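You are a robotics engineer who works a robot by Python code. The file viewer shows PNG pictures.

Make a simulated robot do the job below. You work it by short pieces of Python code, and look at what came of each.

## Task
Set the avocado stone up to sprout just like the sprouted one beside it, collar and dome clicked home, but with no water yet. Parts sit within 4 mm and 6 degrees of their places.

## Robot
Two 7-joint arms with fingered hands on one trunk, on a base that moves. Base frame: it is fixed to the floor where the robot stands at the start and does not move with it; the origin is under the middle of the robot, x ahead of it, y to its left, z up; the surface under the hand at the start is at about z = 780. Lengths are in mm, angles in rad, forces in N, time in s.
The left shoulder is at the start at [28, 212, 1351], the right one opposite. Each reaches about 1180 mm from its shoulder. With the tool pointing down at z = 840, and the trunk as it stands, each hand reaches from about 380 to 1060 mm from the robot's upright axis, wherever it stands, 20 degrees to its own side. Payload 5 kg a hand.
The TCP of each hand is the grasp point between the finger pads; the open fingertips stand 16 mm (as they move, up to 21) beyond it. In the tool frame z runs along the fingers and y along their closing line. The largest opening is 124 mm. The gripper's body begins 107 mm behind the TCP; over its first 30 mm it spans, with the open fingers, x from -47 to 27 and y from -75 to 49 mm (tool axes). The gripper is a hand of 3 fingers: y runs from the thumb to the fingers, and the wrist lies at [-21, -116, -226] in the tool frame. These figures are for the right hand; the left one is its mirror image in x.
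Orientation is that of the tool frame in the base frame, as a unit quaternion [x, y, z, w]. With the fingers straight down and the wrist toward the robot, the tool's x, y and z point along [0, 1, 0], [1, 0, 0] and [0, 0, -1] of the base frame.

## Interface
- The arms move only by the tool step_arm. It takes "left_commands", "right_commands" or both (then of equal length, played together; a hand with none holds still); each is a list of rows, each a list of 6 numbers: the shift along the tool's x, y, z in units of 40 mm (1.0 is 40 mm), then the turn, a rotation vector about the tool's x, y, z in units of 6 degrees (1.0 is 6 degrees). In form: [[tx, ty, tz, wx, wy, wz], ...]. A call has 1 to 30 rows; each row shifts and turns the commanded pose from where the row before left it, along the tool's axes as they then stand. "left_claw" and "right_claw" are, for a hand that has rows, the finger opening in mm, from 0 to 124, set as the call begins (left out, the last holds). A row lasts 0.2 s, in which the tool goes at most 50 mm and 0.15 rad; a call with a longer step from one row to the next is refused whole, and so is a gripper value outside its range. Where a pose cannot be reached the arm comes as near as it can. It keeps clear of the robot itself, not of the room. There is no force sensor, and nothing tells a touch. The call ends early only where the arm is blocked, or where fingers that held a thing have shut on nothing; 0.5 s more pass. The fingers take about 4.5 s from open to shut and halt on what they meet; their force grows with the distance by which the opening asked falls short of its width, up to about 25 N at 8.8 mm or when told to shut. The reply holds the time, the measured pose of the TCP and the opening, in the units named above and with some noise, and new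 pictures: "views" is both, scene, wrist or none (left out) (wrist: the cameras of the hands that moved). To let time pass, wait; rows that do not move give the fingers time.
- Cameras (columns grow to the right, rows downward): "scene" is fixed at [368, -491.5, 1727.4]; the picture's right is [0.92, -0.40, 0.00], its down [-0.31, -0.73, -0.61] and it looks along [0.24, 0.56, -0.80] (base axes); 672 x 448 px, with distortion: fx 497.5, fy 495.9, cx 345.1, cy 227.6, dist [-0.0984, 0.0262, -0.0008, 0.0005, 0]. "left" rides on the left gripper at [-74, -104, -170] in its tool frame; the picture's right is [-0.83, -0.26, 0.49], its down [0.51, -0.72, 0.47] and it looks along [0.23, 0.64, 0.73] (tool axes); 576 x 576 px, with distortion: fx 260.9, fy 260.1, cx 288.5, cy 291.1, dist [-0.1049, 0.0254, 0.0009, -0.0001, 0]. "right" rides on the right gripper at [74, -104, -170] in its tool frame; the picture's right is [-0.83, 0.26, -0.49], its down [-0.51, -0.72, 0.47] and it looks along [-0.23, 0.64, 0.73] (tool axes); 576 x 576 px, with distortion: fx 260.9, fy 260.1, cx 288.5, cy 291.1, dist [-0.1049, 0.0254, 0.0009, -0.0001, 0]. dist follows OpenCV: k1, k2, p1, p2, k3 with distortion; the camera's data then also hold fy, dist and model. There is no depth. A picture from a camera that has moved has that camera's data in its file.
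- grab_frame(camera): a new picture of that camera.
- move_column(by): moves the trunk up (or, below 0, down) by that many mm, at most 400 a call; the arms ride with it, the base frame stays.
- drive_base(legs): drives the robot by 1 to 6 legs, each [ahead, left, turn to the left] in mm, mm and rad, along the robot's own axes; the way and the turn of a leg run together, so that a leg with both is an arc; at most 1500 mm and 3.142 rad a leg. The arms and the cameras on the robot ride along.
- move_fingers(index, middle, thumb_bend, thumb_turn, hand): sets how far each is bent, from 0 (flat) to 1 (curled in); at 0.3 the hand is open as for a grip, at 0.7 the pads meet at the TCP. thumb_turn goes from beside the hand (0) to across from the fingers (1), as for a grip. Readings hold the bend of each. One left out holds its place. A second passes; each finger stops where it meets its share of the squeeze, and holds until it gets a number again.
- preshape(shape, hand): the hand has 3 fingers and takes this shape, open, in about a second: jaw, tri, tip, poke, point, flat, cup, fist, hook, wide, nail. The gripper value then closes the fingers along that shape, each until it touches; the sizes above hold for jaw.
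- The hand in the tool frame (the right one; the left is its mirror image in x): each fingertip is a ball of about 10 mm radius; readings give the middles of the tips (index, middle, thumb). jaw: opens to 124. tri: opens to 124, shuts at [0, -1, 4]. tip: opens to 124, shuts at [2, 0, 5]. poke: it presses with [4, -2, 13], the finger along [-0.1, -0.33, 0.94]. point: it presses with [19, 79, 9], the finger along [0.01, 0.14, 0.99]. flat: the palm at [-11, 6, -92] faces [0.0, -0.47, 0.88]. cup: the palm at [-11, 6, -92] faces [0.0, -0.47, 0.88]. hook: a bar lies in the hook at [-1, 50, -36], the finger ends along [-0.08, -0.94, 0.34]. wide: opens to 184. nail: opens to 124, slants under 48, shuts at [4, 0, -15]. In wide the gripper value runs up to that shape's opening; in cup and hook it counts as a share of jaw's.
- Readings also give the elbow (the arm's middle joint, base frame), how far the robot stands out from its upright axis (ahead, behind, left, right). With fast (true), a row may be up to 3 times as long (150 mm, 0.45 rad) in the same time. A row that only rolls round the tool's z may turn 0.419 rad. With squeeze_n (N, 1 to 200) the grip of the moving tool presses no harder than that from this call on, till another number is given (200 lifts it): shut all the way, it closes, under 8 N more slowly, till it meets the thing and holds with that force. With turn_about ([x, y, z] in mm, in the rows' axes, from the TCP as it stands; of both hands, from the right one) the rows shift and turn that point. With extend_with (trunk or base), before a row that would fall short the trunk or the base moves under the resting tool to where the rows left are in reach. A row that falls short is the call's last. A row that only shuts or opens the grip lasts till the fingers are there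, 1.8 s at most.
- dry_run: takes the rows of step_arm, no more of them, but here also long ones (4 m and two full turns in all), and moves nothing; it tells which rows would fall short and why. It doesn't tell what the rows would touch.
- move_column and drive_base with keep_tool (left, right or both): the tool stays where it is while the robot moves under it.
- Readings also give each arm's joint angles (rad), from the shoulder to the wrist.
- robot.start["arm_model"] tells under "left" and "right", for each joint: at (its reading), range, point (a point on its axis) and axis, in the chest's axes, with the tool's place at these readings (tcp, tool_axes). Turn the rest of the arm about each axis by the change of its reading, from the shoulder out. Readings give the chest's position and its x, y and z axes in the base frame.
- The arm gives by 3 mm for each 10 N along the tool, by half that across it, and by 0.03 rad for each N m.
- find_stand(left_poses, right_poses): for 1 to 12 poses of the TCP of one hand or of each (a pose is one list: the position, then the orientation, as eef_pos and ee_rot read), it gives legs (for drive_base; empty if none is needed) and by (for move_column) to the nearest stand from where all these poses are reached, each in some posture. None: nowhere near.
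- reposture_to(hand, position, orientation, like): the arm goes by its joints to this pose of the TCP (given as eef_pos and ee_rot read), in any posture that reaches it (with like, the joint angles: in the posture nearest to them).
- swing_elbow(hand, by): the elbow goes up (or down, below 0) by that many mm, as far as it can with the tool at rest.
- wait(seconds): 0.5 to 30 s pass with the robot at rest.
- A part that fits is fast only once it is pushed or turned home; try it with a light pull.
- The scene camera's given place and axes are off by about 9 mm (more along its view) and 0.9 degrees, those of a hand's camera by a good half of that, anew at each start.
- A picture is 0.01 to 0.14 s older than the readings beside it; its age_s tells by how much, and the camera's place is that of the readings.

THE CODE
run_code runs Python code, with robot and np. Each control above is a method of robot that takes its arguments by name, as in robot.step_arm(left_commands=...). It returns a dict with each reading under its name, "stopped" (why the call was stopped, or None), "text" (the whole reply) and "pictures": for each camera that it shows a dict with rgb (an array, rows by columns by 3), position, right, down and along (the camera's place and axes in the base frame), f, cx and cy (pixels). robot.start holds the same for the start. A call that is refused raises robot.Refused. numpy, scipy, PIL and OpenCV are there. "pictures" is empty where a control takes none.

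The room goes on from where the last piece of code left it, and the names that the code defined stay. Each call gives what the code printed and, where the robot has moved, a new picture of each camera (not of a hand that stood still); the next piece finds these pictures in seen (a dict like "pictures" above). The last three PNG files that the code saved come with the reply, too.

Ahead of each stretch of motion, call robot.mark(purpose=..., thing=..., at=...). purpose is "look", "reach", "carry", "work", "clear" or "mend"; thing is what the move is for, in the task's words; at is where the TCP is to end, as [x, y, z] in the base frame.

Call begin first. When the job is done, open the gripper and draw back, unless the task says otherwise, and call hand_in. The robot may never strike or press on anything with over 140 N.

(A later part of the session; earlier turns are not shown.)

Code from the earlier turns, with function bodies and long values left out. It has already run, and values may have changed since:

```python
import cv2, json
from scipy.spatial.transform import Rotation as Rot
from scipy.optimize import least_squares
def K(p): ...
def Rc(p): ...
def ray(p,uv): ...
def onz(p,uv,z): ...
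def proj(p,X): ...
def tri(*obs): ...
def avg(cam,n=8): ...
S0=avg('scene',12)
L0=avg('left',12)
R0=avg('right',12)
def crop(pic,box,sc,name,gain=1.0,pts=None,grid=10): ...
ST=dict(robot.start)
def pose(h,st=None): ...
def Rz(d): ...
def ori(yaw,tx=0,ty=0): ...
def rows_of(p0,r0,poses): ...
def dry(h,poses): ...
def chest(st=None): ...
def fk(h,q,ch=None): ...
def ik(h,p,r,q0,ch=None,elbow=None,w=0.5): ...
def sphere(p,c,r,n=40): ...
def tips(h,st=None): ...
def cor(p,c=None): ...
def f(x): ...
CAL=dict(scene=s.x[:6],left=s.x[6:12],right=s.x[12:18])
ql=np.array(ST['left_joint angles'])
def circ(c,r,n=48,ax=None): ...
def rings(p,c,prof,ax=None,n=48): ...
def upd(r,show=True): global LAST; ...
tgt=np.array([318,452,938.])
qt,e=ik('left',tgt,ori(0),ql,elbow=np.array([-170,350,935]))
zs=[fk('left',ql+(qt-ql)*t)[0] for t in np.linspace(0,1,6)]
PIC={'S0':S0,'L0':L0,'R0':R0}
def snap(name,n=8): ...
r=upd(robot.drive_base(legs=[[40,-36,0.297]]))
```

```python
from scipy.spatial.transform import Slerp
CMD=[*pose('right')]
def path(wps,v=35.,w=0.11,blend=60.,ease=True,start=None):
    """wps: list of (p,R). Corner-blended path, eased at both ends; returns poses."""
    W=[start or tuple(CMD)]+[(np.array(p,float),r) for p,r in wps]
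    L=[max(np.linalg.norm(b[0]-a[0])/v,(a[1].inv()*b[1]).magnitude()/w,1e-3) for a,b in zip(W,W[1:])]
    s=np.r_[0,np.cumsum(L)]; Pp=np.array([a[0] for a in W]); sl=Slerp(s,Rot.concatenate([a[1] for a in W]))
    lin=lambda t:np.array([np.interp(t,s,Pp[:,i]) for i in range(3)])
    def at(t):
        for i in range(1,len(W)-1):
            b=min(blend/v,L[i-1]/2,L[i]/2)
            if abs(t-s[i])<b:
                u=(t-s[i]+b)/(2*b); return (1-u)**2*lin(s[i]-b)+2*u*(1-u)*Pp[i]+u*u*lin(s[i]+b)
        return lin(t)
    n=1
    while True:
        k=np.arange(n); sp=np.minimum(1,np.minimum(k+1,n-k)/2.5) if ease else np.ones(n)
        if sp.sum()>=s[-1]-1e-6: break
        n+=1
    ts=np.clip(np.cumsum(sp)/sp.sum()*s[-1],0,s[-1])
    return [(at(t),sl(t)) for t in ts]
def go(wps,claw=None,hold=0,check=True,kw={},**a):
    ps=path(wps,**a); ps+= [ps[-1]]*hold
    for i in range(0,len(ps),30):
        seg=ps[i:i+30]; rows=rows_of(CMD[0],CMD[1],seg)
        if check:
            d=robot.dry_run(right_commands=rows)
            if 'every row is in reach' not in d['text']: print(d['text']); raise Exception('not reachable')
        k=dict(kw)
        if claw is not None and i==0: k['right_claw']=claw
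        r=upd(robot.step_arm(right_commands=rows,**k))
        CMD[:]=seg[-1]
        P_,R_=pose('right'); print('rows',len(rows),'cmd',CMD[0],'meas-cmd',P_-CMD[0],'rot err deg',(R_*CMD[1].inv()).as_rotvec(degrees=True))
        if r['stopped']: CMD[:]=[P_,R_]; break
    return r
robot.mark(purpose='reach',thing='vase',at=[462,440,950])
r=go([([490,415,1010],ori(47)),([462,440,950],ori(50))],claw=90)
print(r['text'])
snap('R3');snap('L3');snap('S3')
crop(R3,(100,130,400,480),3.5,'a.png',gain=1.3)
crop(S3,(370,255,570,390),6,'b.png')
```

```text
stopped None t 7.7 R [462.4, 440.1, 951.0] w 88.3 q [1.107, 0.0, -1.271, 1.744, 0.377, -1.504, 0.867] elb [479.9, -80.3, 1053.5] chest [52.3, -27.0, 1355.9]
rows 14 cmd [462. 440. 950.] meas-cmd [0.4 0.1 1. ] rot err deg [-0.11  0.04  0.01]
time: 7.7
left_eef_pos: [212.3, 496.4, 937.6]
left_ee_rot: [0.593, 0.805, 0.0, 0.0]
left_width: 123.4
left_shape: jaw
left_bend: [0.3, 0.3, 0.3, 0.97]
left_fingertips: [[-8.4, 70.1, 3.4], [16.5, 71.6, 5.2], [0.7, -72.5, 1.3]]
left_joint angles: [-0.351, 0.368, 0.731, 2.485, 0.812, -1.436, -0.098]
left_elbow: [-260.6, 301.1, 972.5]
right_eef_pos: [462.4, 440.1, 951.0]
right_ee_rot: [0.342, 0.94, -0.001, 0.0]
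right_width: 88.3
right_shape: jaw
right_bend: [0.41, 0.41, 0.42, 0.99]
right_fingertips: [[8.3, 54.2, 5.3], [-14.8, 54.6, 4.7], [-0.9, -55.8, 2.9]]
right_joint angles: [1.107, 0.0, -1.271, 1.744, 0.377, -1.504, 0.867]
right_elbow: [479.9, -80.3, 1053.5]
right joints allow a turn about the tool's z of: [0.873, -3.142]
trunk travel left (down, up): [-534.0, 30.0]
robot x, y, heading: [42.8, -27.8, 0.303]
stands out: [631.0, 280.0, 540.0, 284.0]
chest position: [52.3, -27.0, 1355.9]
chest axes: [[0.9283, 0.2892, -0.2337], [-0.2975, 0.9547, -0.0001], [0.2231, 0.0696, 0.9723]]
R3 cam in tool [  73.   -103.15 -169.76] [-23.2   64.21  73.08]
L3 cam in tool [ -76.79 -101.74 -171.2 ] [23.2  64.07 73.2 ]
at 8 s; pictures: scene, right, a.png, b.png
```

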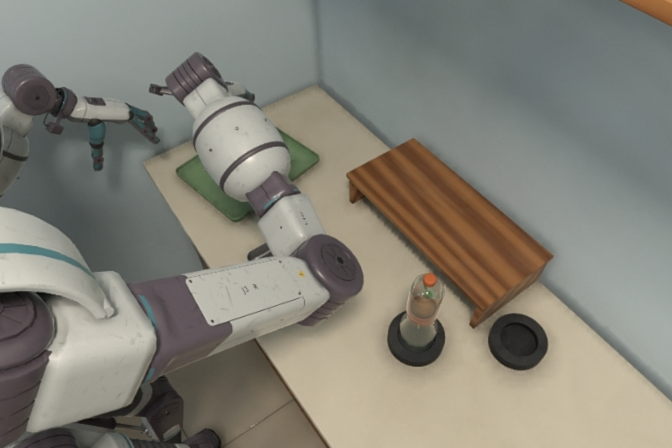

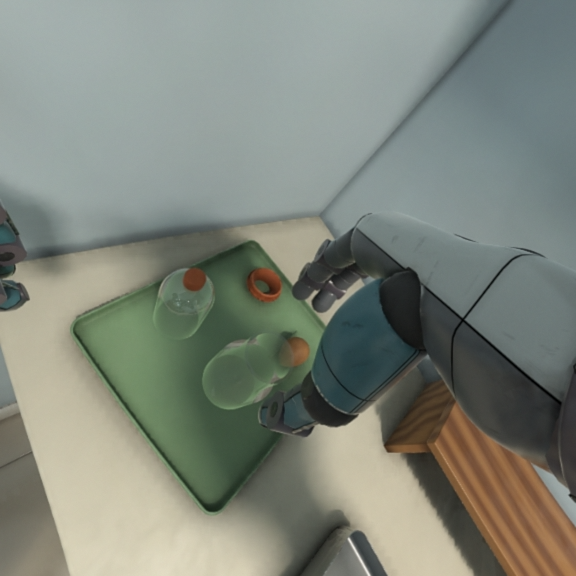

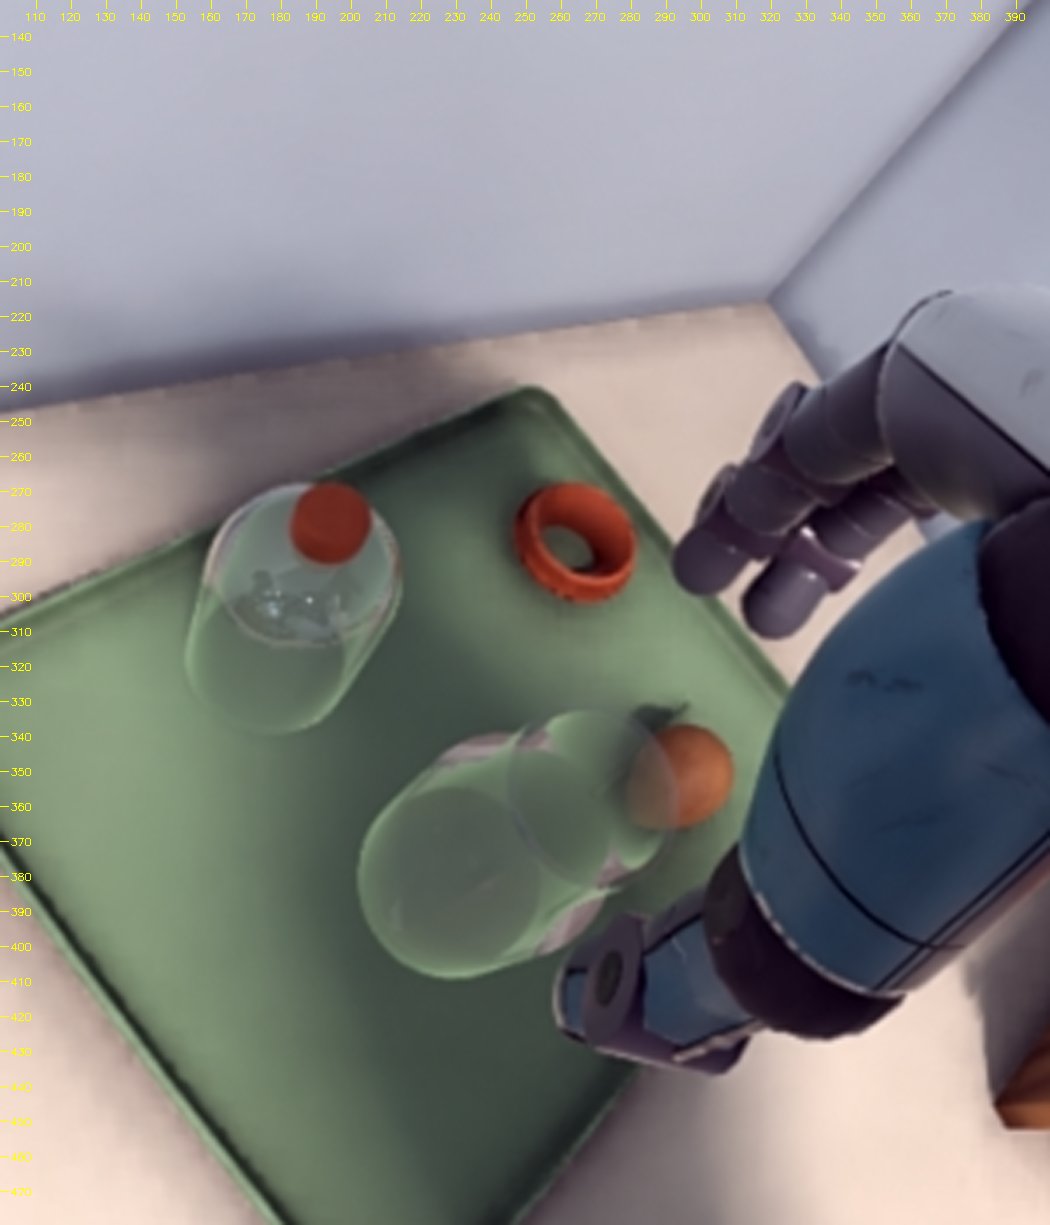

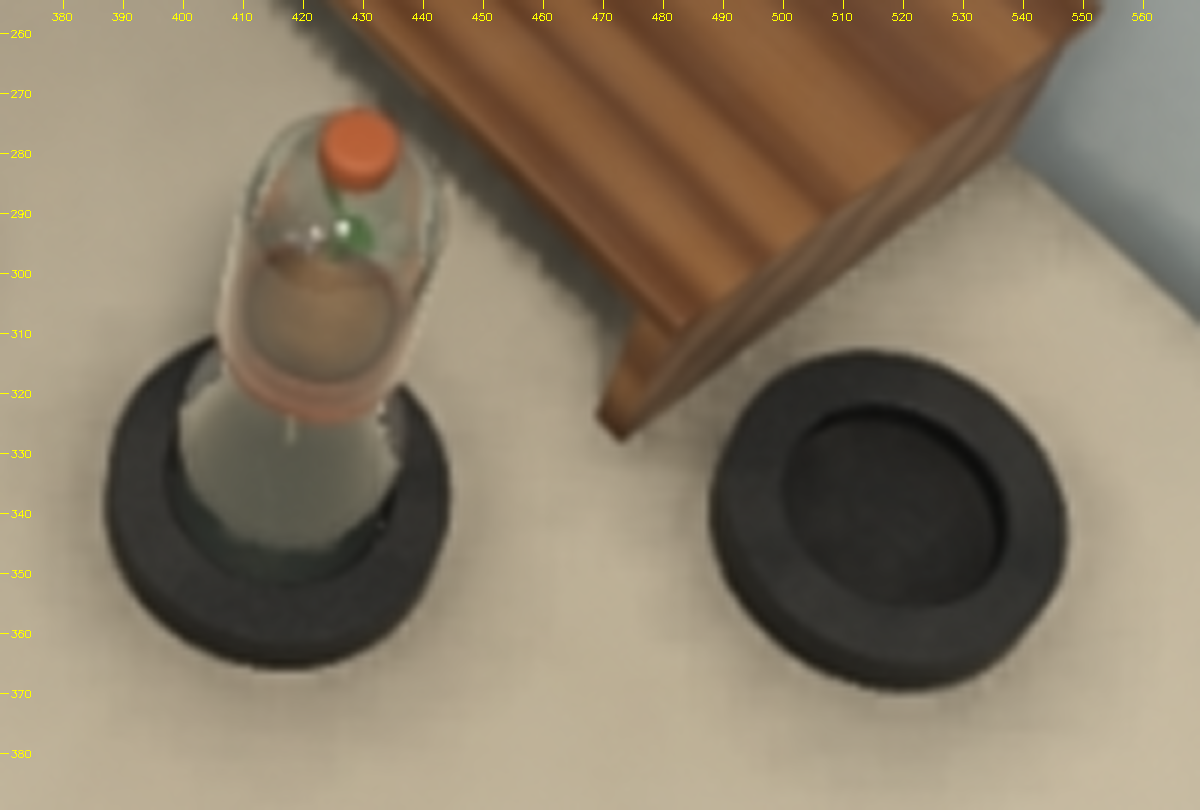

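```python
from scipy.ndimage import map_coordinates, gaussian_filter
from matplotlib.path import Path as MPath
```

```text
Traceback (most recent call last):
  File "code12", line 3, in <module>
    from matplotlib.path import Path as MPath
ModuleNotFoundError: No module named 'matplotlib'
at 8 s; pictures: none, as the robot has not moved
```

```python
from scipy.ndimage import map_coordinates, gaussian_filter
SC=dict(S3); a=S3['rgb'].copy(); a[:300,:322]=S2['rgb'][:300,:322]; a[60:110,290:335]=S0['rgb'][60:110,290:335]; a[300:400,200:315]=S0['rgb'][300:400,200:315]; SC['rgb']=a; PIC['SC']=SC
def polymask(shape,polys):
    m=np.zeros(shape,np.uint8)
    for p in polys: cv2.fillPoly(m,[np.array(p,np.int32)],1)
    return m>0
RH=[(576,250),(480,232),(385,203),(350,220),(315,238),(286,285),(292,305),(316,322),(296,375),(262,393),(245,440),(255,462),(315,445),(360,420),(425,365),(460,420),(576,510)]
LH=[(584-x,y+6) for x,y in RH]+[(0,560),(0,270)]
def mask(p):
    if 'mask' not in p:
        p['mask']=polymask(p['rgb'].shape[:2],{'right':[RH],'left':[LH],'scene':[[(315,180),(370,240),(370,330),(315,330)],[(0,200),(140,200),(200,290),(225,448),(0,448)],[(0,50),(165,100),(165,148),(0,180)]]}[p['cam']])
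    return p['mask']
PAR={'c_scene':CAL['scene'].copy(),'c_left':CAL['left'].copy(),'c_right':CAL['right'].copy(),
 'table':np.array([220.7,621.6,12.8,575,779.]),'riser':np.array([681.6,270.4,12.9,207,450,877.]),'tray':np.array([397,309,23.5,300,228,790.]),
 'knob':np.array([416,540,890.]),'kdim':np.array([11,15.]),'ex':np.array([661.7,-135.4,1021.]),'co':np.array([851,-227.]),'cdim':np.array([57,797,37.])}
PRI={'c_scene':np.r_[[6]*3,[.55]*3],'c_left':np.r_[[3.5]*3,[.4]*3],'c_right':np.r_[[3.5]*3,[.4]*3]}
def cam(n,Q=None):
    Q=Q or PAR; p=PIC[n]; return cor(p,Q['c_'+p['cam']]+Q.get('d_'+n,0))
def rect(x,y,a,u,v,z):
    e1=np.array([np.cos(np.radians(a)),np.sin(np.radians(a)),0]);e2=np.array([-e1[1],e1[0],0]);o=np.array([x,y,z]);return [o,o+u*e1,o+u*e1+v*e2,o+v*e2]
class Line:
    def __init__(s,fn,n=24,a=.08,b=.92,sig=.5): s.fn=fn;s.t=np.linspace(a,b,n);s.sig=sig
    def pts(s,Q,c,N=None):
        A,B=s.fn(Q);X=A+np.outer(s.t,B-A);uv=proj(c,X)
        if N is not None: return uv
        d=proj(c,X+(B-A)*1e-3)-uv;d/=np.linalg.norm(d,axis=1)[:,None]
        cc=(X-c['position'])@Rc(c).T; uv[cc[:,2]<0.45*np.linalg.norm(cc,axis=1)]=-99
        return uv,np.c_[-d[:,1],d[:,0]]
class Hull:
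    def __init__(s,fn,n=32,ang=None,sig=.35): s.fn=fn;t=np.radians(ang) if ang is not None else np.linspace(0,2*np.pi,n,endpoint=False);s.N=np.c_[np.cos(t),np.sin(t)];s.sig=sig
    def pts(s,Q,c,N=None):
        uv=proj(c,s.fn(Q));u=uv[np.argmax(uv@s.N.T,0)]
        return u if N is not None else (u,s.N)
def measure(n,F,rad,thr=3.0):
    p=PIC[n];uv,N=F.pts(PAR,cam(n));H,W=p['rgb'].shape[:2]
    t=np.arange(-rad-.5,rad+.51,.1); ok=(uv[:,0]>4)&(uv[:,0]<W-5)&(uv[:,1]>4)&(uv[:,1]<H-5)
    m=np.zeros(len(uv));M=mask(p) if getattr(F,'usemask',True) else np.zeros((H,W),bool)
    if 'sp' not in p:
        from scipy.ndimage import spline_filter
        p['sp']=[spline_filter(gaussian_filter(p['rgb'][...,k],.5)) for k in range(3)]
    for i in np.where(ok)[0]:
        if M[int(uv[i,1]),int(uv[i,0])]: ok[i]=False;continue
        T=np.array([-N[i,1],N[i,0]]);xy=uv[i]+t[:,None,None]*N[i]+np.array([-1,0,1.])[None,:,None]*T
        pr=np.array([map_coordinates(s_,[xy[...,1],xy[...,0]],prefilter=False,mode='nearest').mean(1) for s_ in p['sp']])
        G=np.gradient(pr,.1,axis=1); col=getattr(F,'col',None)
        g=np.linalg.norm(G,axis=0) if col is None else np.array(col)@G
        j=np.argmax(g)
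        if j<2 or j>len(t)-3 or g[j]<getattr(F,'thr',thr): ok[i]=False
        m[i]=uv[i]@N[i]+t[j]
    return N,m,ok,uv
def fit(feats,free,rads=(3,2,1.5),show=True):
    for rad in rads:
        ms=[(n,F,*measure(n,F,rad)) for n,F in feats]; ms=[m for m in ms if m[4].sum()>1]
        sz=np.cumsum([0]+[len(PAR[k]) for k in free])
        def un(x):
            Q=dict(PAR)
            for i,k in enumerate(free): Q[k]=x[sz[i]:sz[i+1]]
            return Q
        def res(x,split=False):
            Q=un(x);cs={n:cam(n,Q) for n in {m[0] for m in ms}}
            e=[(((F.pts(Q,cs[n],N)*N).sum(1)-m)[ok]) for n,F,N,m,ok,_ in ms]
            if split: return e
            e=[a/m[1].sig for a,m in zip(e,ms)]
            e=[np.sign(a)*np.sqrt(np.log1p(a*a)) for a in e]
            for k in free:
                if k in PRI: e.append((Q[k]-PRM.get(k,0))/PRI[k])
            return np.concatenate(e)
        s=least_squares(res,np.concatenate([PAR[k] for k in free]),max_nfev=25,x_scale='jac');PAR.update(un(s.x))
    for k in CAL: CAL[k]=PAR['c_'+k]
    sd=np.sqrt(np.diag(np.linalg.pinv(s.jac.T@s.jac)))
    if show:
        for i,k in enumerate(free): print(k,PAR[k],'+-',sd[sz[i]:sz[i+1]])
        e=res(s.x,True)
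        print({n:(len(v:=np.concatenate([a for a,m in zip(e,ms) if m[0]==n])),round(float(np.median(abs(v))),2)) for n in sorted({m[0] for m in ms})})
    return ms
PRM={}
def cyl(x,y,z0,z1,r,n=120): return np.r_[circ([x,y,z0],r,n),circ([x,y,z1],r,n)]
tb=lambda Q:rect(*Q['table'][:4],-1200,Q['table'][4]); rs=lambda Q:rect(*Q['riser'][:4],-Q['riser'][4],Q['riser'][5]); ty=lambda Q:rect(*Q['tray'])
def edge(fn,i,**k): return Line(lambda Q:(fn(Q)[i],fn(Q)[(i+1)%4]),**k)
Fknob=Hull(lambda Q:cyl(*Q['knob'][:2],Q['knob'][2]-Q['kdim'][1],Q['knob'][2],Q['kdim'][0]));Fknob.col=[-.7,.7,0]
Fexk=Hull(lambda Q:cyl(*Q['ex'][:2],Q['ex'][2]-Q['kdim'][1],Q['ex'][2],Q['kdim'][0]));Fexk.col=[-.7,.7,0]
Fco=Hull(lambda Q:cyl(*Q['co'],Q['table'][4],Q['cdim'][1],Q['cdim'][0]),48);Fco.col=[.6,.6,.6];Fco.thr=25
Fexc=Hull(lambda Q:cyl(*Q['ex'][:2],Q['table'][4],Q['cdim'][1],Q['cdim'][0]),48);Fexc.col=[.6,.6,.6];Fexc.thr=25
def static(n,extra=()):
    c=cam(n);out=[]
    for fn,ids in ((tb,(0,1,3)),(rs,range(4)),(ty,range(4))):
        R=fn(PAR);ctr=np.mean(R,0)
        for i in ids:
            A,B=R[i],R[(i+1)%4];o=(A+B)/2-ctr
            if (c['position']-A)@o<0: out.append((n,edge(fn,i)))
    if PIC[n]['cam']!='scene' and 'd_'+n not in PAR: PAR['d_'+n]=np.zeros(6);PRI['d_'+n]=np.r_[[.4]*3,[.06]*3]
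    return out+[(n,F) for F in extra]
FE=static('SC',[Fknob,Fexk,Fco,Fexc])+static('L0',[Fknob])+static('L1',[Fexc])+static('L2',[Fknob])+static('R0',[Fexk,Fexc])+static('R2',[Fco,Fexc])+static('R3',[Fknob])
BASE=['c_scene','c_left','c_right','table','riser','tray','knob','kdim','ex','co','cdim']
PRI['cdim']=np.array([9,9,1.]);PRM['cdim']=PAR['cdim'].copy()
import time;t0=time.time()
ms=fit(FE,BASE,(5,3),False); ms=fit(FE,BASE+[k for k in PAR if k.startswith('d_')],(2,1.5));print(time.time()-t0)
def show(n,feats,box,sc,name,gain=1.0):
    crop(PIC[n],box,sc,name,gain=gain,pts=[F.pts(PAR,cam(n))[0] for m,F in feats if m==n],grid=10 if sc>4 else 20)
show('R3',FE,(0,180,576,576),2.2,'a.png');show('SC',FE,(130,70,672,448),2.4,'b.png')
```

```text
c_scene [-7.29 -3.11  3.46  0.3  -0.56  0.32] +- [1.84 1.85 2.57 0.05 0.09 0.11]
c_left [-4.11 -2.41  3.07 -0.21 -0.39 -0.21] +- [1.72 1.73 1.94 0.09 0.08 0.1 ]
c_right [-3.42 -0.93  0.27 -0.84  0.2  -0.18] +- [1.73 1.68 1.93 0.08 0.09 0.11]
table [219.73 626.99  12.66 577.91 777.64] +- [1.9  2.2  0.14 1.89 2.59]
riser [666.68 268.61  12.64 222.26 449.43 876.71] +- [909.18 204.21   0.15 931.5    1.59   2.52]
tray [434.01 324.28  24.09 260.74 228.16 794.3 ] +- [621.77 277.98   0.15 681.16   1.     2.5 ]
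knob [415.88 537.38 891.51] +- [1.69 1.93 2.38]
kdim [10.3  11.03] +- [0.07 0.31]
ex [ 658.3  -134.42 1019.58] +- [1.53 1.47 2.34]
co [ 844.51 -227.02] +- [1.97 1.89]
cdim [ 57.79 802.38  37.  ] +- [0.2  2.59 1.  ]
d_L0 [ 0.14 -0.06 -0.21  0.02  0.05 -0.07] +- [0.35 0.37 0.35 0.05 0.05 0.04]
d_L1 [ 0.28 -0.05  0.1  -0.01  0.02  0.08] +- [0.35 0.35 0.36 0.05 0.05 0.04]
d_L2 [-0.47  0.08  0.15 -0.02 -0.08 -0.01] +- [0.34 0.36 0.37 0.05 0.05 0.05]
d_R0 [ 0.17 -0.2   0.01 -0.01 -0.02 -0.03] +- [0.37 0.36 0.35 0.05 0.05 0.05]
d_R2 [-0.17 -0.1   0.02  0.    0.01  0.04] +- [0.35 0.35 0.35 0.05 0.05 0.04]
d_R3 [-0.05  0.29 -0.02 -0.01  0.01 -0.01] +- [0.38 0.38 0.38 0.05 0.05 0.05]
{'L0': (127, 0.09), 'L1': (90, 0.1), 'L2': (124, 0.11), 'R0': (106, 0.09), 'R2': (125, 0.1), 'R3': (83, 0.14), 'SC': (279, 0.1)}
16.829428672790527
at 8 s; pictures: a.png, b.png
```

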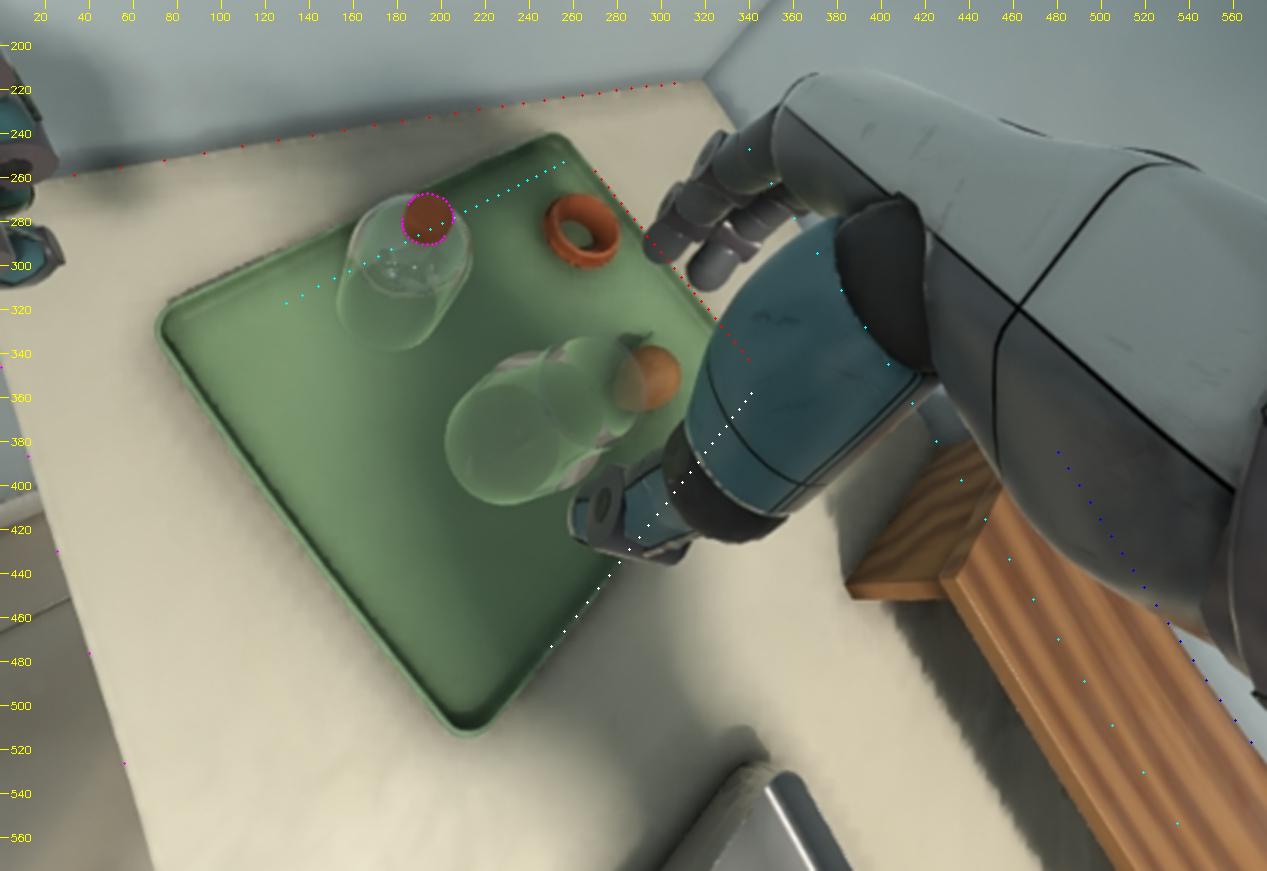

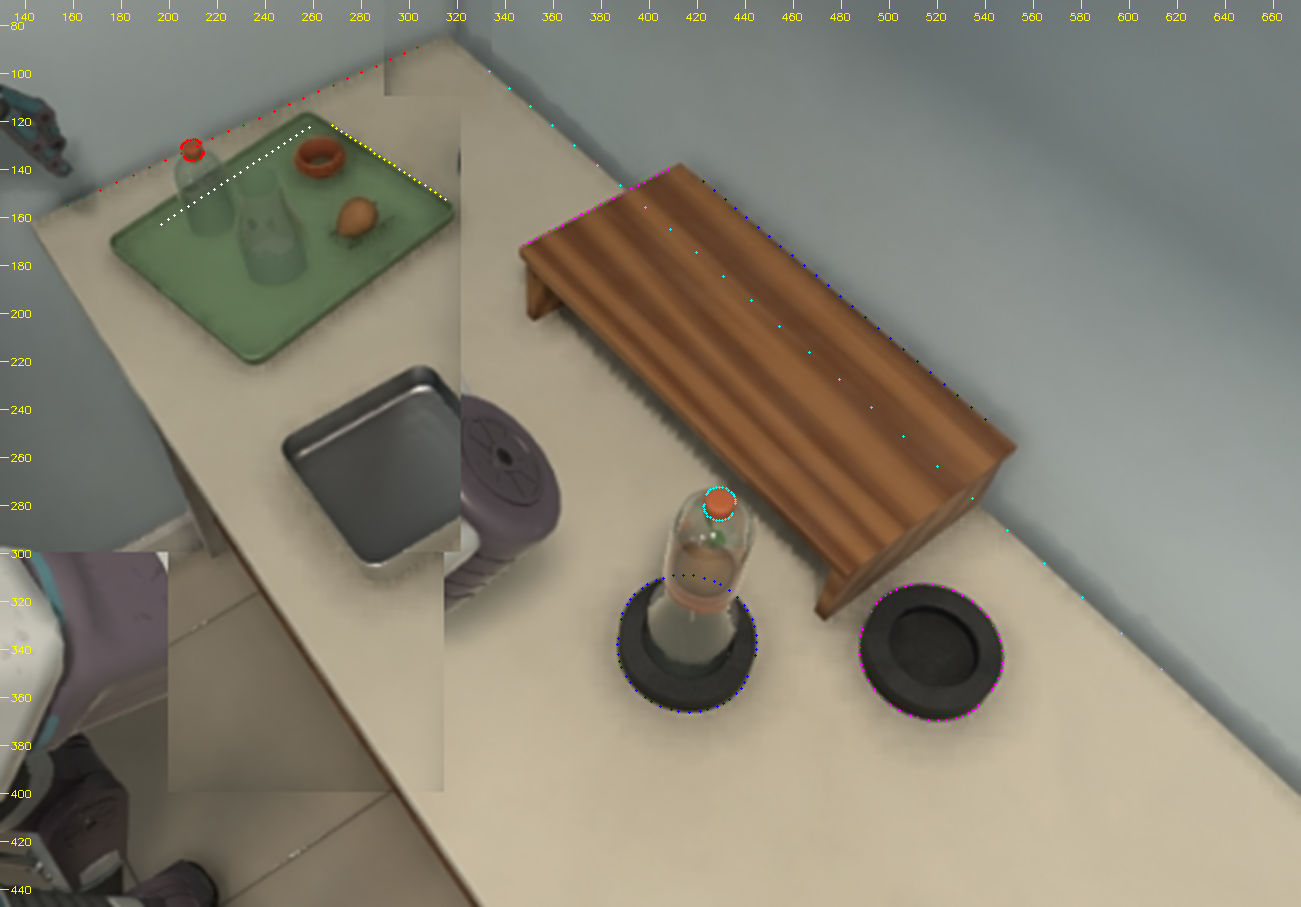

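```python
PAR['tray']=np.array([397,307.7,24.1,301.3,248,794.]);PAR['riser']=np.array([681.6,272,12.64,207,449.4,876.7])
PRI['tray']=np.array([20,20,5,20,20,20.]);PRM['tray']=PAR['tray'].copy();PRI['riser']=PRI['tray'];PRM['riser']=PAR['riser'].copy()
print(onz(cam('R3'),(140,288),794),onz(cam('R3'),(220,252),794))
e2=np.array([-np.sin(np.radians(24.1)),np.cos(np.radians(24.1))]);PAR['tray'][4]=(onz(cam('R3'),(220,252),794)[:2]-PAR['tray'][:2])@e2
i_=np.arange(1500)+.5;ph=np.arccos(1-2*i_/1500);th=np.pi*(1+5**.5)*i_;SPH=np.c_[np.cos(th)*np.sin(ph),np.sin(th)*np.sin(ph),np.cos(ph)]
PAR['tipr']=np.array([8.3])
def tipf(n):
    p=PIC[n];T=tips(p['cam'],p['st']);out=[]
    for k in (0,1):
        an=np.linspace(80,190,6); an=an if p['cam']=='right' else 180-an
        F=Hull(lambda Q,c=T[k]:c+SPH*Q['tipr'][0],ang=an,sig=1.6);F.usemask=False;F.col=[.6,.6,.6];out.append((n,F))
    return out
FE=static('SC',[Fknob,Fexk,Fco,Fexc])+static('L0',[Fknob])+static('L1',[Fexc])+static('L2',[Fknob])+static('R0',[Fexk,Fexc])+static('R2',[Fco,Fexc])+static('R3',[Fknob])
for n in ('L0','L1','L2','R0','R2','R3'): FE+=tipf(n)
BASE+=['tipr']
ms=fit(FE,BASE,(3,),False); ms=fit(FE,BASE+[k for k in PAR if k.startswith('d_')],(2,1.5))
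vp=[(35,0),(35,60),(26,88),(26,118)]
c=[462,439,783]
crop(R3,(190,320,310,420),9,'a.png',gain=2.5,pts=rings(R3,c,vp))
crop(L2,(310,150,400,255),9,'b.png',gain=2,pts=rings(L2,c,vp))
crop(R3,(235,255,295,315),16,'c.png',gain=1.3)
```

```text
[376.01 579.62 794.  ] [497.08 633.79 794.  ]
c_scene [-6.24 -3.96  0.69  0.31 -0.62  0.23] +- [1.52 1.33 1.77 0.04 0.07 0.07]
c_left [-5.07 -1.98  1.68 -0.21 -0.43 -0.28] +- [0.88 0.8  1.65 0.07 0.07 0.07]
c_right [-3.06 -2.08 -1.22 -0.79  0.15 -0.27] +- [0.81 0.8  1.62 0.06 0.08 0.08]
table [218.27 627.42  12.78 578.86 778.66] +- [1.19 1.36 0.09 1.37 1.92]
riser [681.65 272.74  12.75 207.27 450.26 877.93] +- [13.82  3.18  0.11 14.17  1.3   1.84]
tray [396.64 308.36  24.15 301.44 256.33 795.19] +- [1.06 0.63 0.1  0.71 0.59 1.8 ]
knob [414.97 538.23 892.49] +- [1.25 0.83 1.68]
kdim [10.33 11.06] +- [0.07 0.31]
ex [ 658.98 -134.51 1021.  ] +- [1.12 0.81 1.62]
co [ 845.77 -226.94] +- [1.33 1.17]
cdim [ 57.9  803.46  37.  ] +- [0.17 1.92 1.  ]
tipr [9.09] +- [0.8]
d_L0 [ 0.07 -0.12 -0.29  0.03  0.02 -0.07] +- [0.32 0.35 0.34 0.05 0.04 0.04]
d_L1 [ 0.22 -0.15  0.11 -0.01  0.04  0.09] +- [0.34 0.33 0.35 0.04 0.04 0.04]
d_L2 [-0.35  0.25  0.2  -0.02 -0.07 -0.02] +- [0.33 0.34 0.37 0.04 0.05 0.05]
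d_R0 [ 0.38 -0.29  0.08 -0.02  0.   -0.03] +- [0.35 0.34 0.34 0.05 0.05 0.05]
d_R2 [-0.09 -0.19 -0.05  0.    0.02  0.04] +- [0.34 0.34 0.35 0.05 0.05 0.04]
d_R3 [-0.32  0.45 -0.05  0.   -0.02 -0.02] +- [0.35 0.34 0.37 0.05 0.05 0.05]
{'L0': (152, 0.1), 'L1': (100, 0.11), 'L2': (129, 0.12), 'R0': (120, 0.1), 'R2': (136, 0.11), 'R3': (116, 0.2), 'SC': (287, 0.09)}
at 8 s; pictures: a.png, b.png, c.png
```

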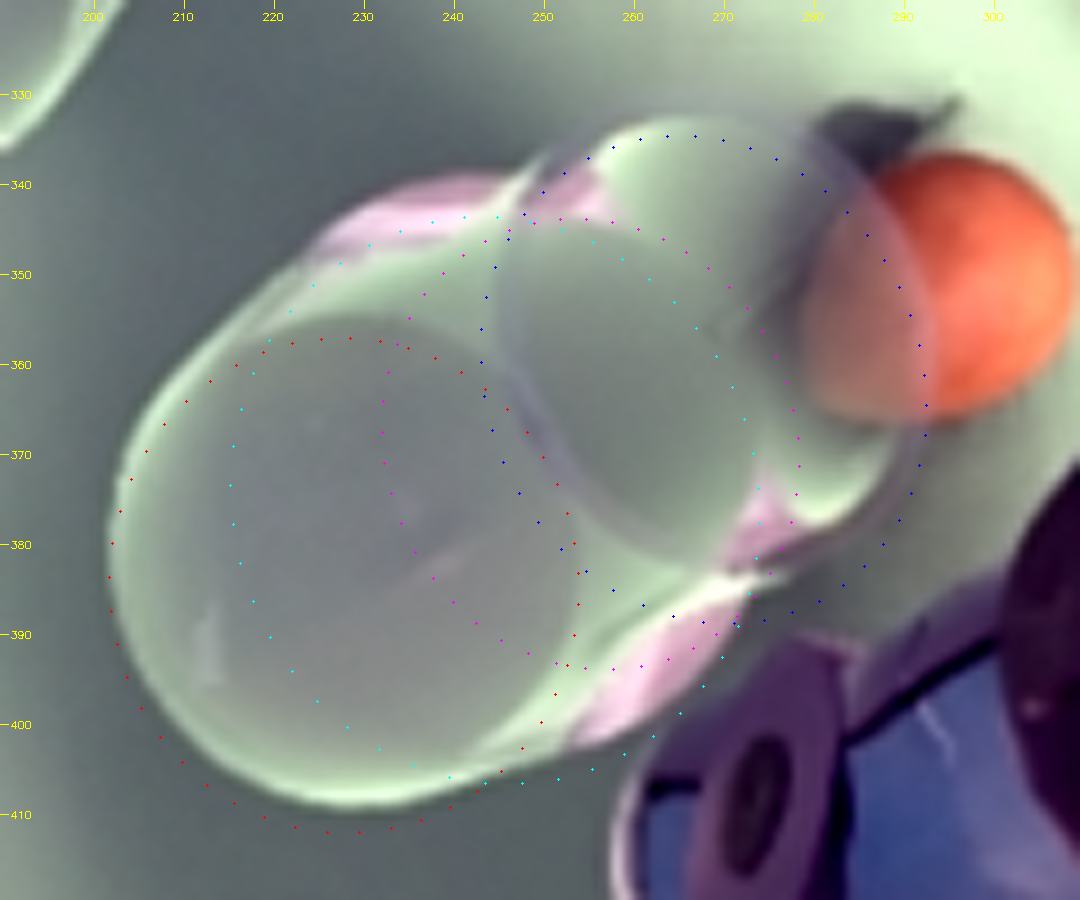

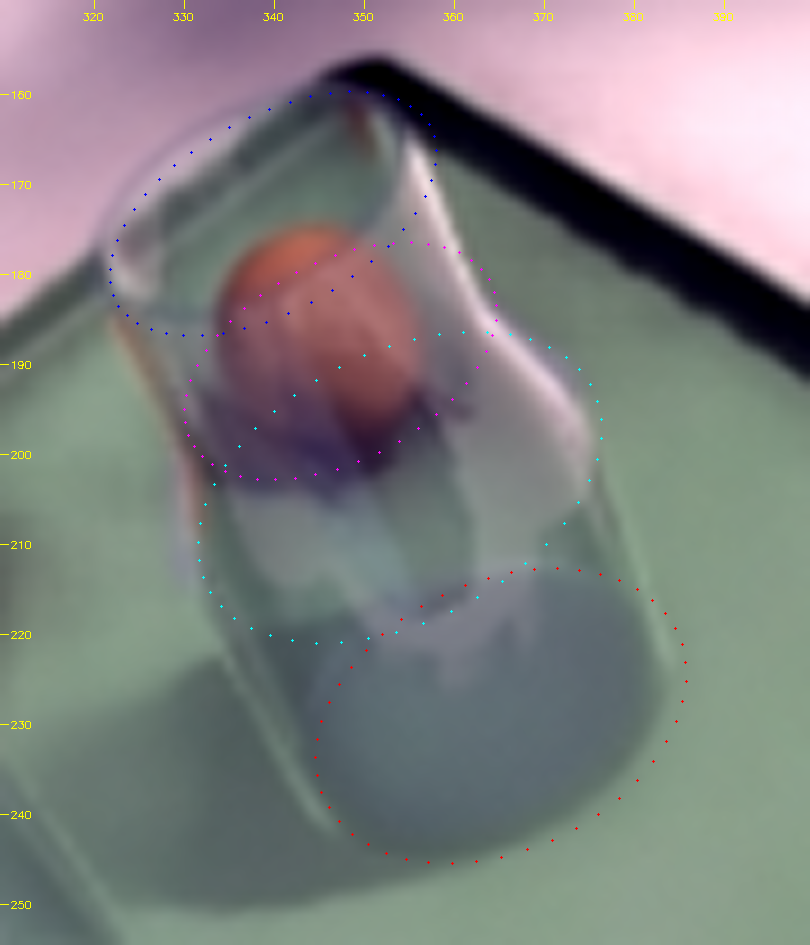

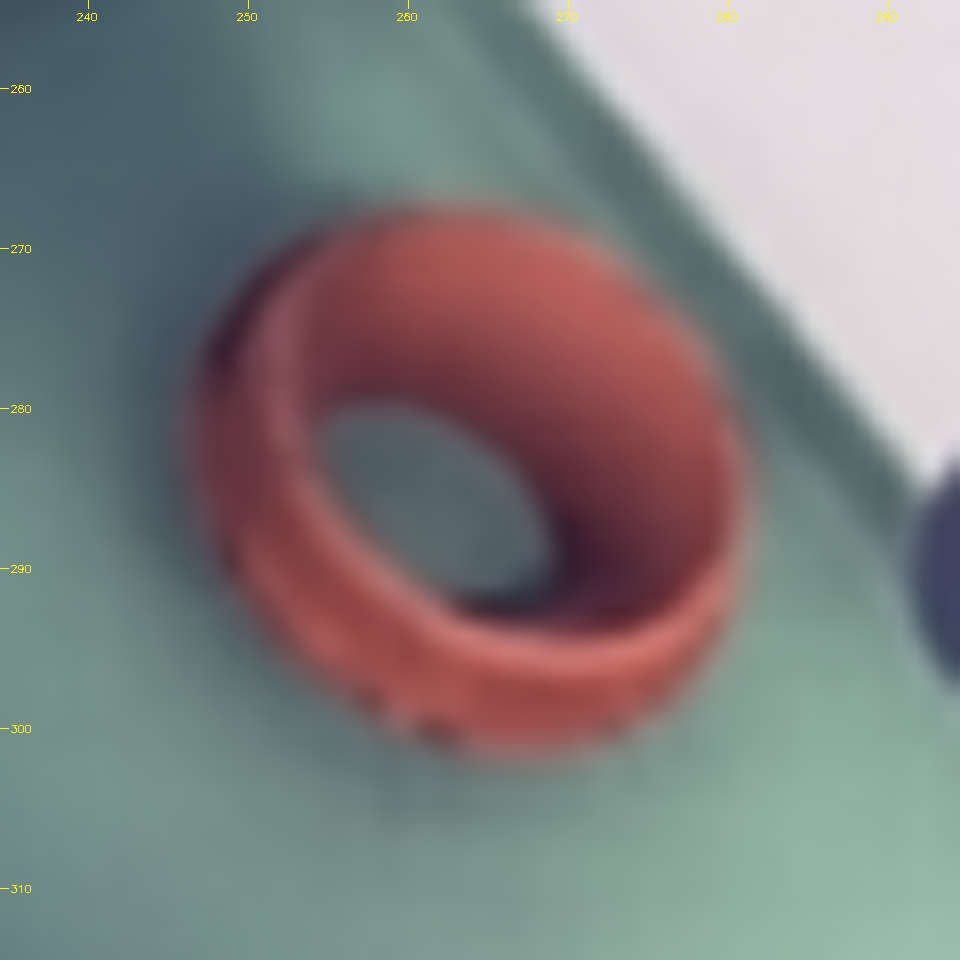

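```python
def fitpts(obs,fn,x0):
    def f(x):
        e=[]
        for n,k,pts in obs:
            uv=proj(cam(n),fn(x)[k]); ctr=uv.mean(0)
            for q in pts:
                d=np.linalg.norm(uv-q,axis=1);j=d.argmin();t=uv[(j+1)%len(uv)]-uv[j-1];t/=np.linalg.norm(t);e.append((q-uv[j])@[t[1],-t[0]])
        return np.array(e)
    s=least_squares(f,x0,loss='soft_l1',f_scale=.4,diff_step=1e-5);print(s.x,'rms',np.sqrt(np.mean(s.fun**2)));return s.x
def cp(box,sc,pts): return np.array(pts,float)/sc-.5+np.array(box[:2])
obs=[('R3',0,cp((190,320),9,[(938,330),(905,225),(835,140),(494,290),(530,440),(610,535),(720,579),(880,520),(555,150)])),
('R3',1,cp((190,320),9,[(107,550),(135,665),(220,765),(350,808),(125,465)])),
('L2',0,cp((310,150),9,[(93,255),(130,185),(210,122),(409,125),(380,210),(290,280),(170,318)])),
('L2',1,cp((310,150),9,[(450,856),(560,825),(640,760),(360,832)])),
('L1',1,cp((265,230),10,[(530,882),(650,840),(740,740),(420,845)])),
('L1',0,cp((265,230),10,[(220,62),(120,98),(305,92),(337,165),(280,285)])),
('SC',1,cp((190,115),10,[(540,740),(620,722),(460,722)])),('SC',0,cp((190,115),10,[(480,234),(470,380)]))]
x=fitpts(obs,lambda x:[circ([x[0],x[1],x[2]],x[3],360),circ([x[0],x[1],x[4]],x[5],360)],[463,442,901,25,783,34.])
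PAR['col']=np.array([555,574.]);PAR['cprof']=np.array([22,784,27.5,796,801,25,809.])
def colpts(c,pr,ax=None,z0=None):
    z0=pr[6];a=np.array([0,0,1.]) if ax is None else np.array(ax)/np.linalg.norm(ax)
    return np.concatenate([circ(np.array(c)+a*(z-z0),r,120,a) for r,z in ((pr[0],pr[1]),(pr[2],pr[3]),(pr[2],pr[4]),(pr[5],pr[6]))])
Fcol=Hull(lambda Q:colpts([*Q['col'],Q['cprof'][6]],Q['cprof']),48);Fcol.col=[-.7,.7,0]
PRI['cprof']=np.array([3,2,3,5,5,3,5.]);PRM['cprof']=PAR['cprof'].copy()
fe=[(n,Fcol) for n in('R3','L2','L0','SC')]
fit(fe,['col','cprof'],(4,2,1.5))
cr=lambda n:[proj(cam(n),a[::2]) for a in np.split(colpts([*PAR['col'],PAR['cprof'][6]],PAR['cprof']),4)]
crop(R3,(235,255,295,315),14,'a.png',pts=cr('R3'));crop(L2,(270,193,315,235),20,'b.png',pts=cr('L2'));crop(SC,(245,120,282,152),24,'c.png',pts=cr('SC'))
```

```text
[462.17 442.15 905.08  25.7  785.15  35.29] rms 0.4737702486014338
col [554.02 570.57] +- [0.19 0.18]
cprof [ 19.79 785.83  29.42 795.19 799.41  25.84 807.79] +- [1.79 1.52 0.16 0.45 0.86 0.43 0.54]
{'L0': (14, 0.01), 'L2': (39, 0.12), 'R3': (48, 0.09), 'SC': (48, 0.1)}
at 8 s; pictures: a.png, b.png, c.png
```

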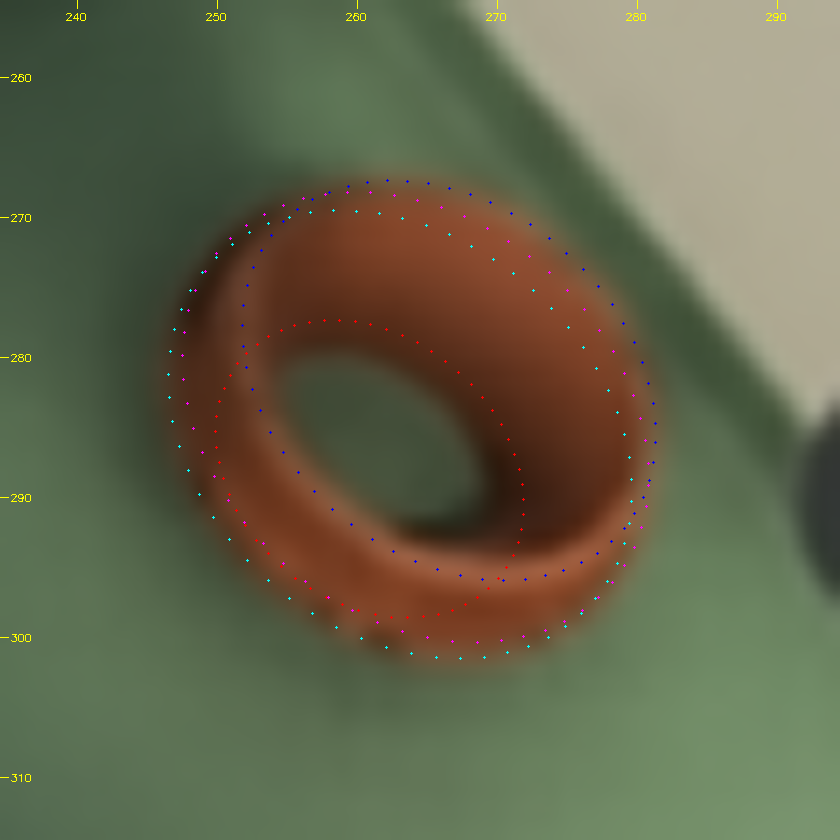

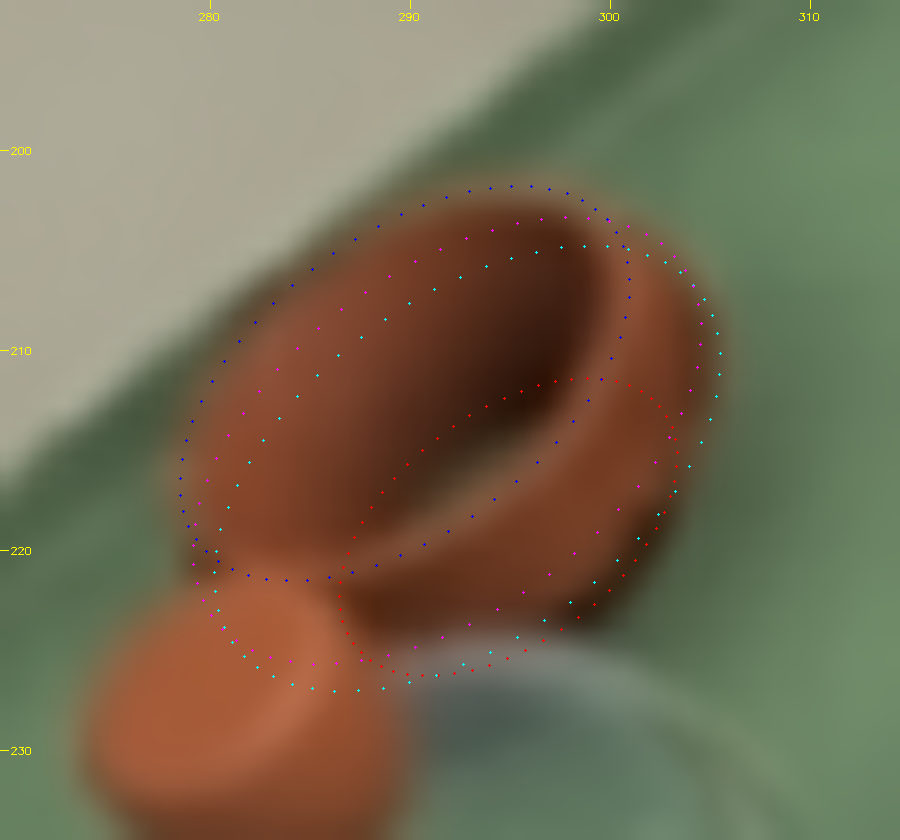

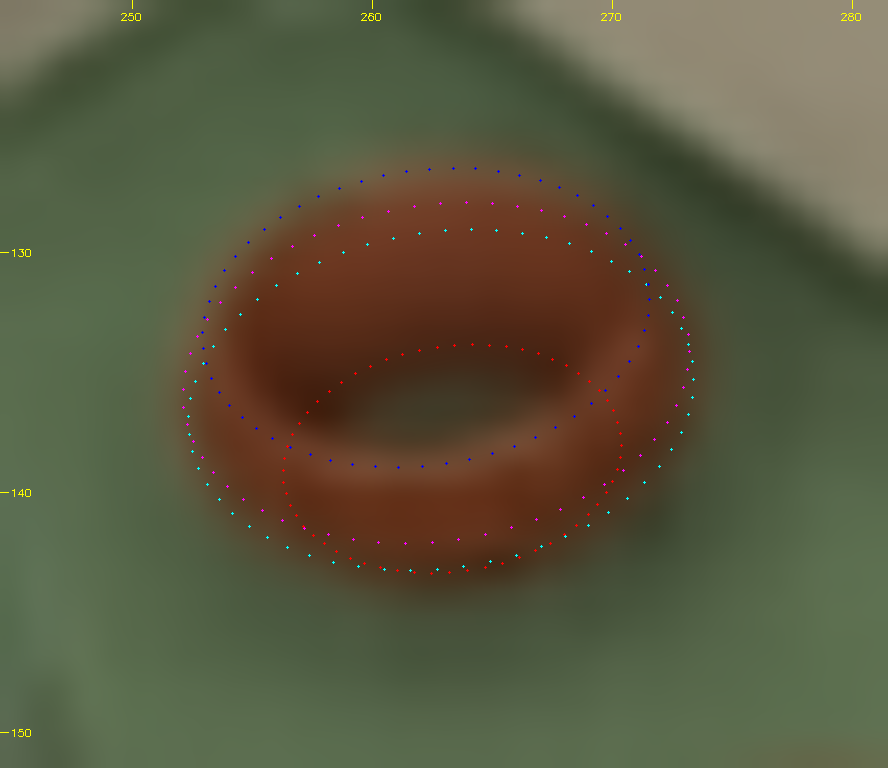

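```python
Rv=ori(50); g=np.array([462.2,442.2,893])-Rv.apply([-2.5,.4,0])
robot.mark(purpose='reach',thing='vase',at=g.tolist())
go([(g,Rv)],claw=68,v=25)
def grip(w,n=None,rows=1):
    k={} if n is None else dict(squeeze_n=n)
    r=upd(robot.step_arm(right_commands=[[0]*6]*rows,right_claw=w,**k)); print(r['right_fingertips'],r['right_bend']); return r
r=grip(0,14); print(r['text'][:200])
snap('R4');snap('L4')
crop(R4,(190,280,360,430),6,'a.png',gain=1.5,pts=rings(R4,[462.2,442.2,785],[(35.3,0),(25.7,120)]))
crop(L4,(260,100,420,260),6,'b.png',gain=1.3,pts=rings(L4,[462.2,442.2,785],[(35.3,0),(25.7,120)]))
```

```text
stopped None t 9.1 R [461.9, 443.2, 893.2] w 67.8 q [1.056, 0.01, -1.318, 1.684, 0.325, -1.412, 0.878] elb [467.3, -88.3, 1031.7] chest [52.2, -27.3, 1355.9]
rows 4 cmd [460.03 443.5  893.  ] meas-cmd [ 1.87 -0.3   0.2 ] rot err deg [-0.07  0.15  0.01]
stopped None t 10.7 R [462.0, 443.2, 893.1] w 45.0 q [1.056, 0.01, -1.318, 1.684, 0.325, -1.412, 0.878] elb [465.2, -90.7, 1033.3] chest [52.3, -27.1, 1355.8]
[[8.6, 30.9, 3.8], [-15.9, 31.2, 4.0], [1.4, -33.2, 2.5]] [0.56, 0.57, 0.55, 1.0]
time: 10.7
left_eef_pos: [212.3, 496.3, 937.5]
left_ee_rot: [0.593, 0.805, 0.0, 0.0]
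left_width: 123.4
left_shape: jaw
left_bend: [0.3, 0.3, 0.3, 0.97]
left_fingertips: [[-8.4, 70.1, 3.4], [16.5, 71.6
R4 cam in tool [  74.44 -105.5  -168.84] [-23.24  64.23  73.05]
L4 cam in tool [ -76.79 -101.74 -171.2 ] [23.19 64.05 73.22]
at 11 s; pictures: scene, right, a.png, b.png
```

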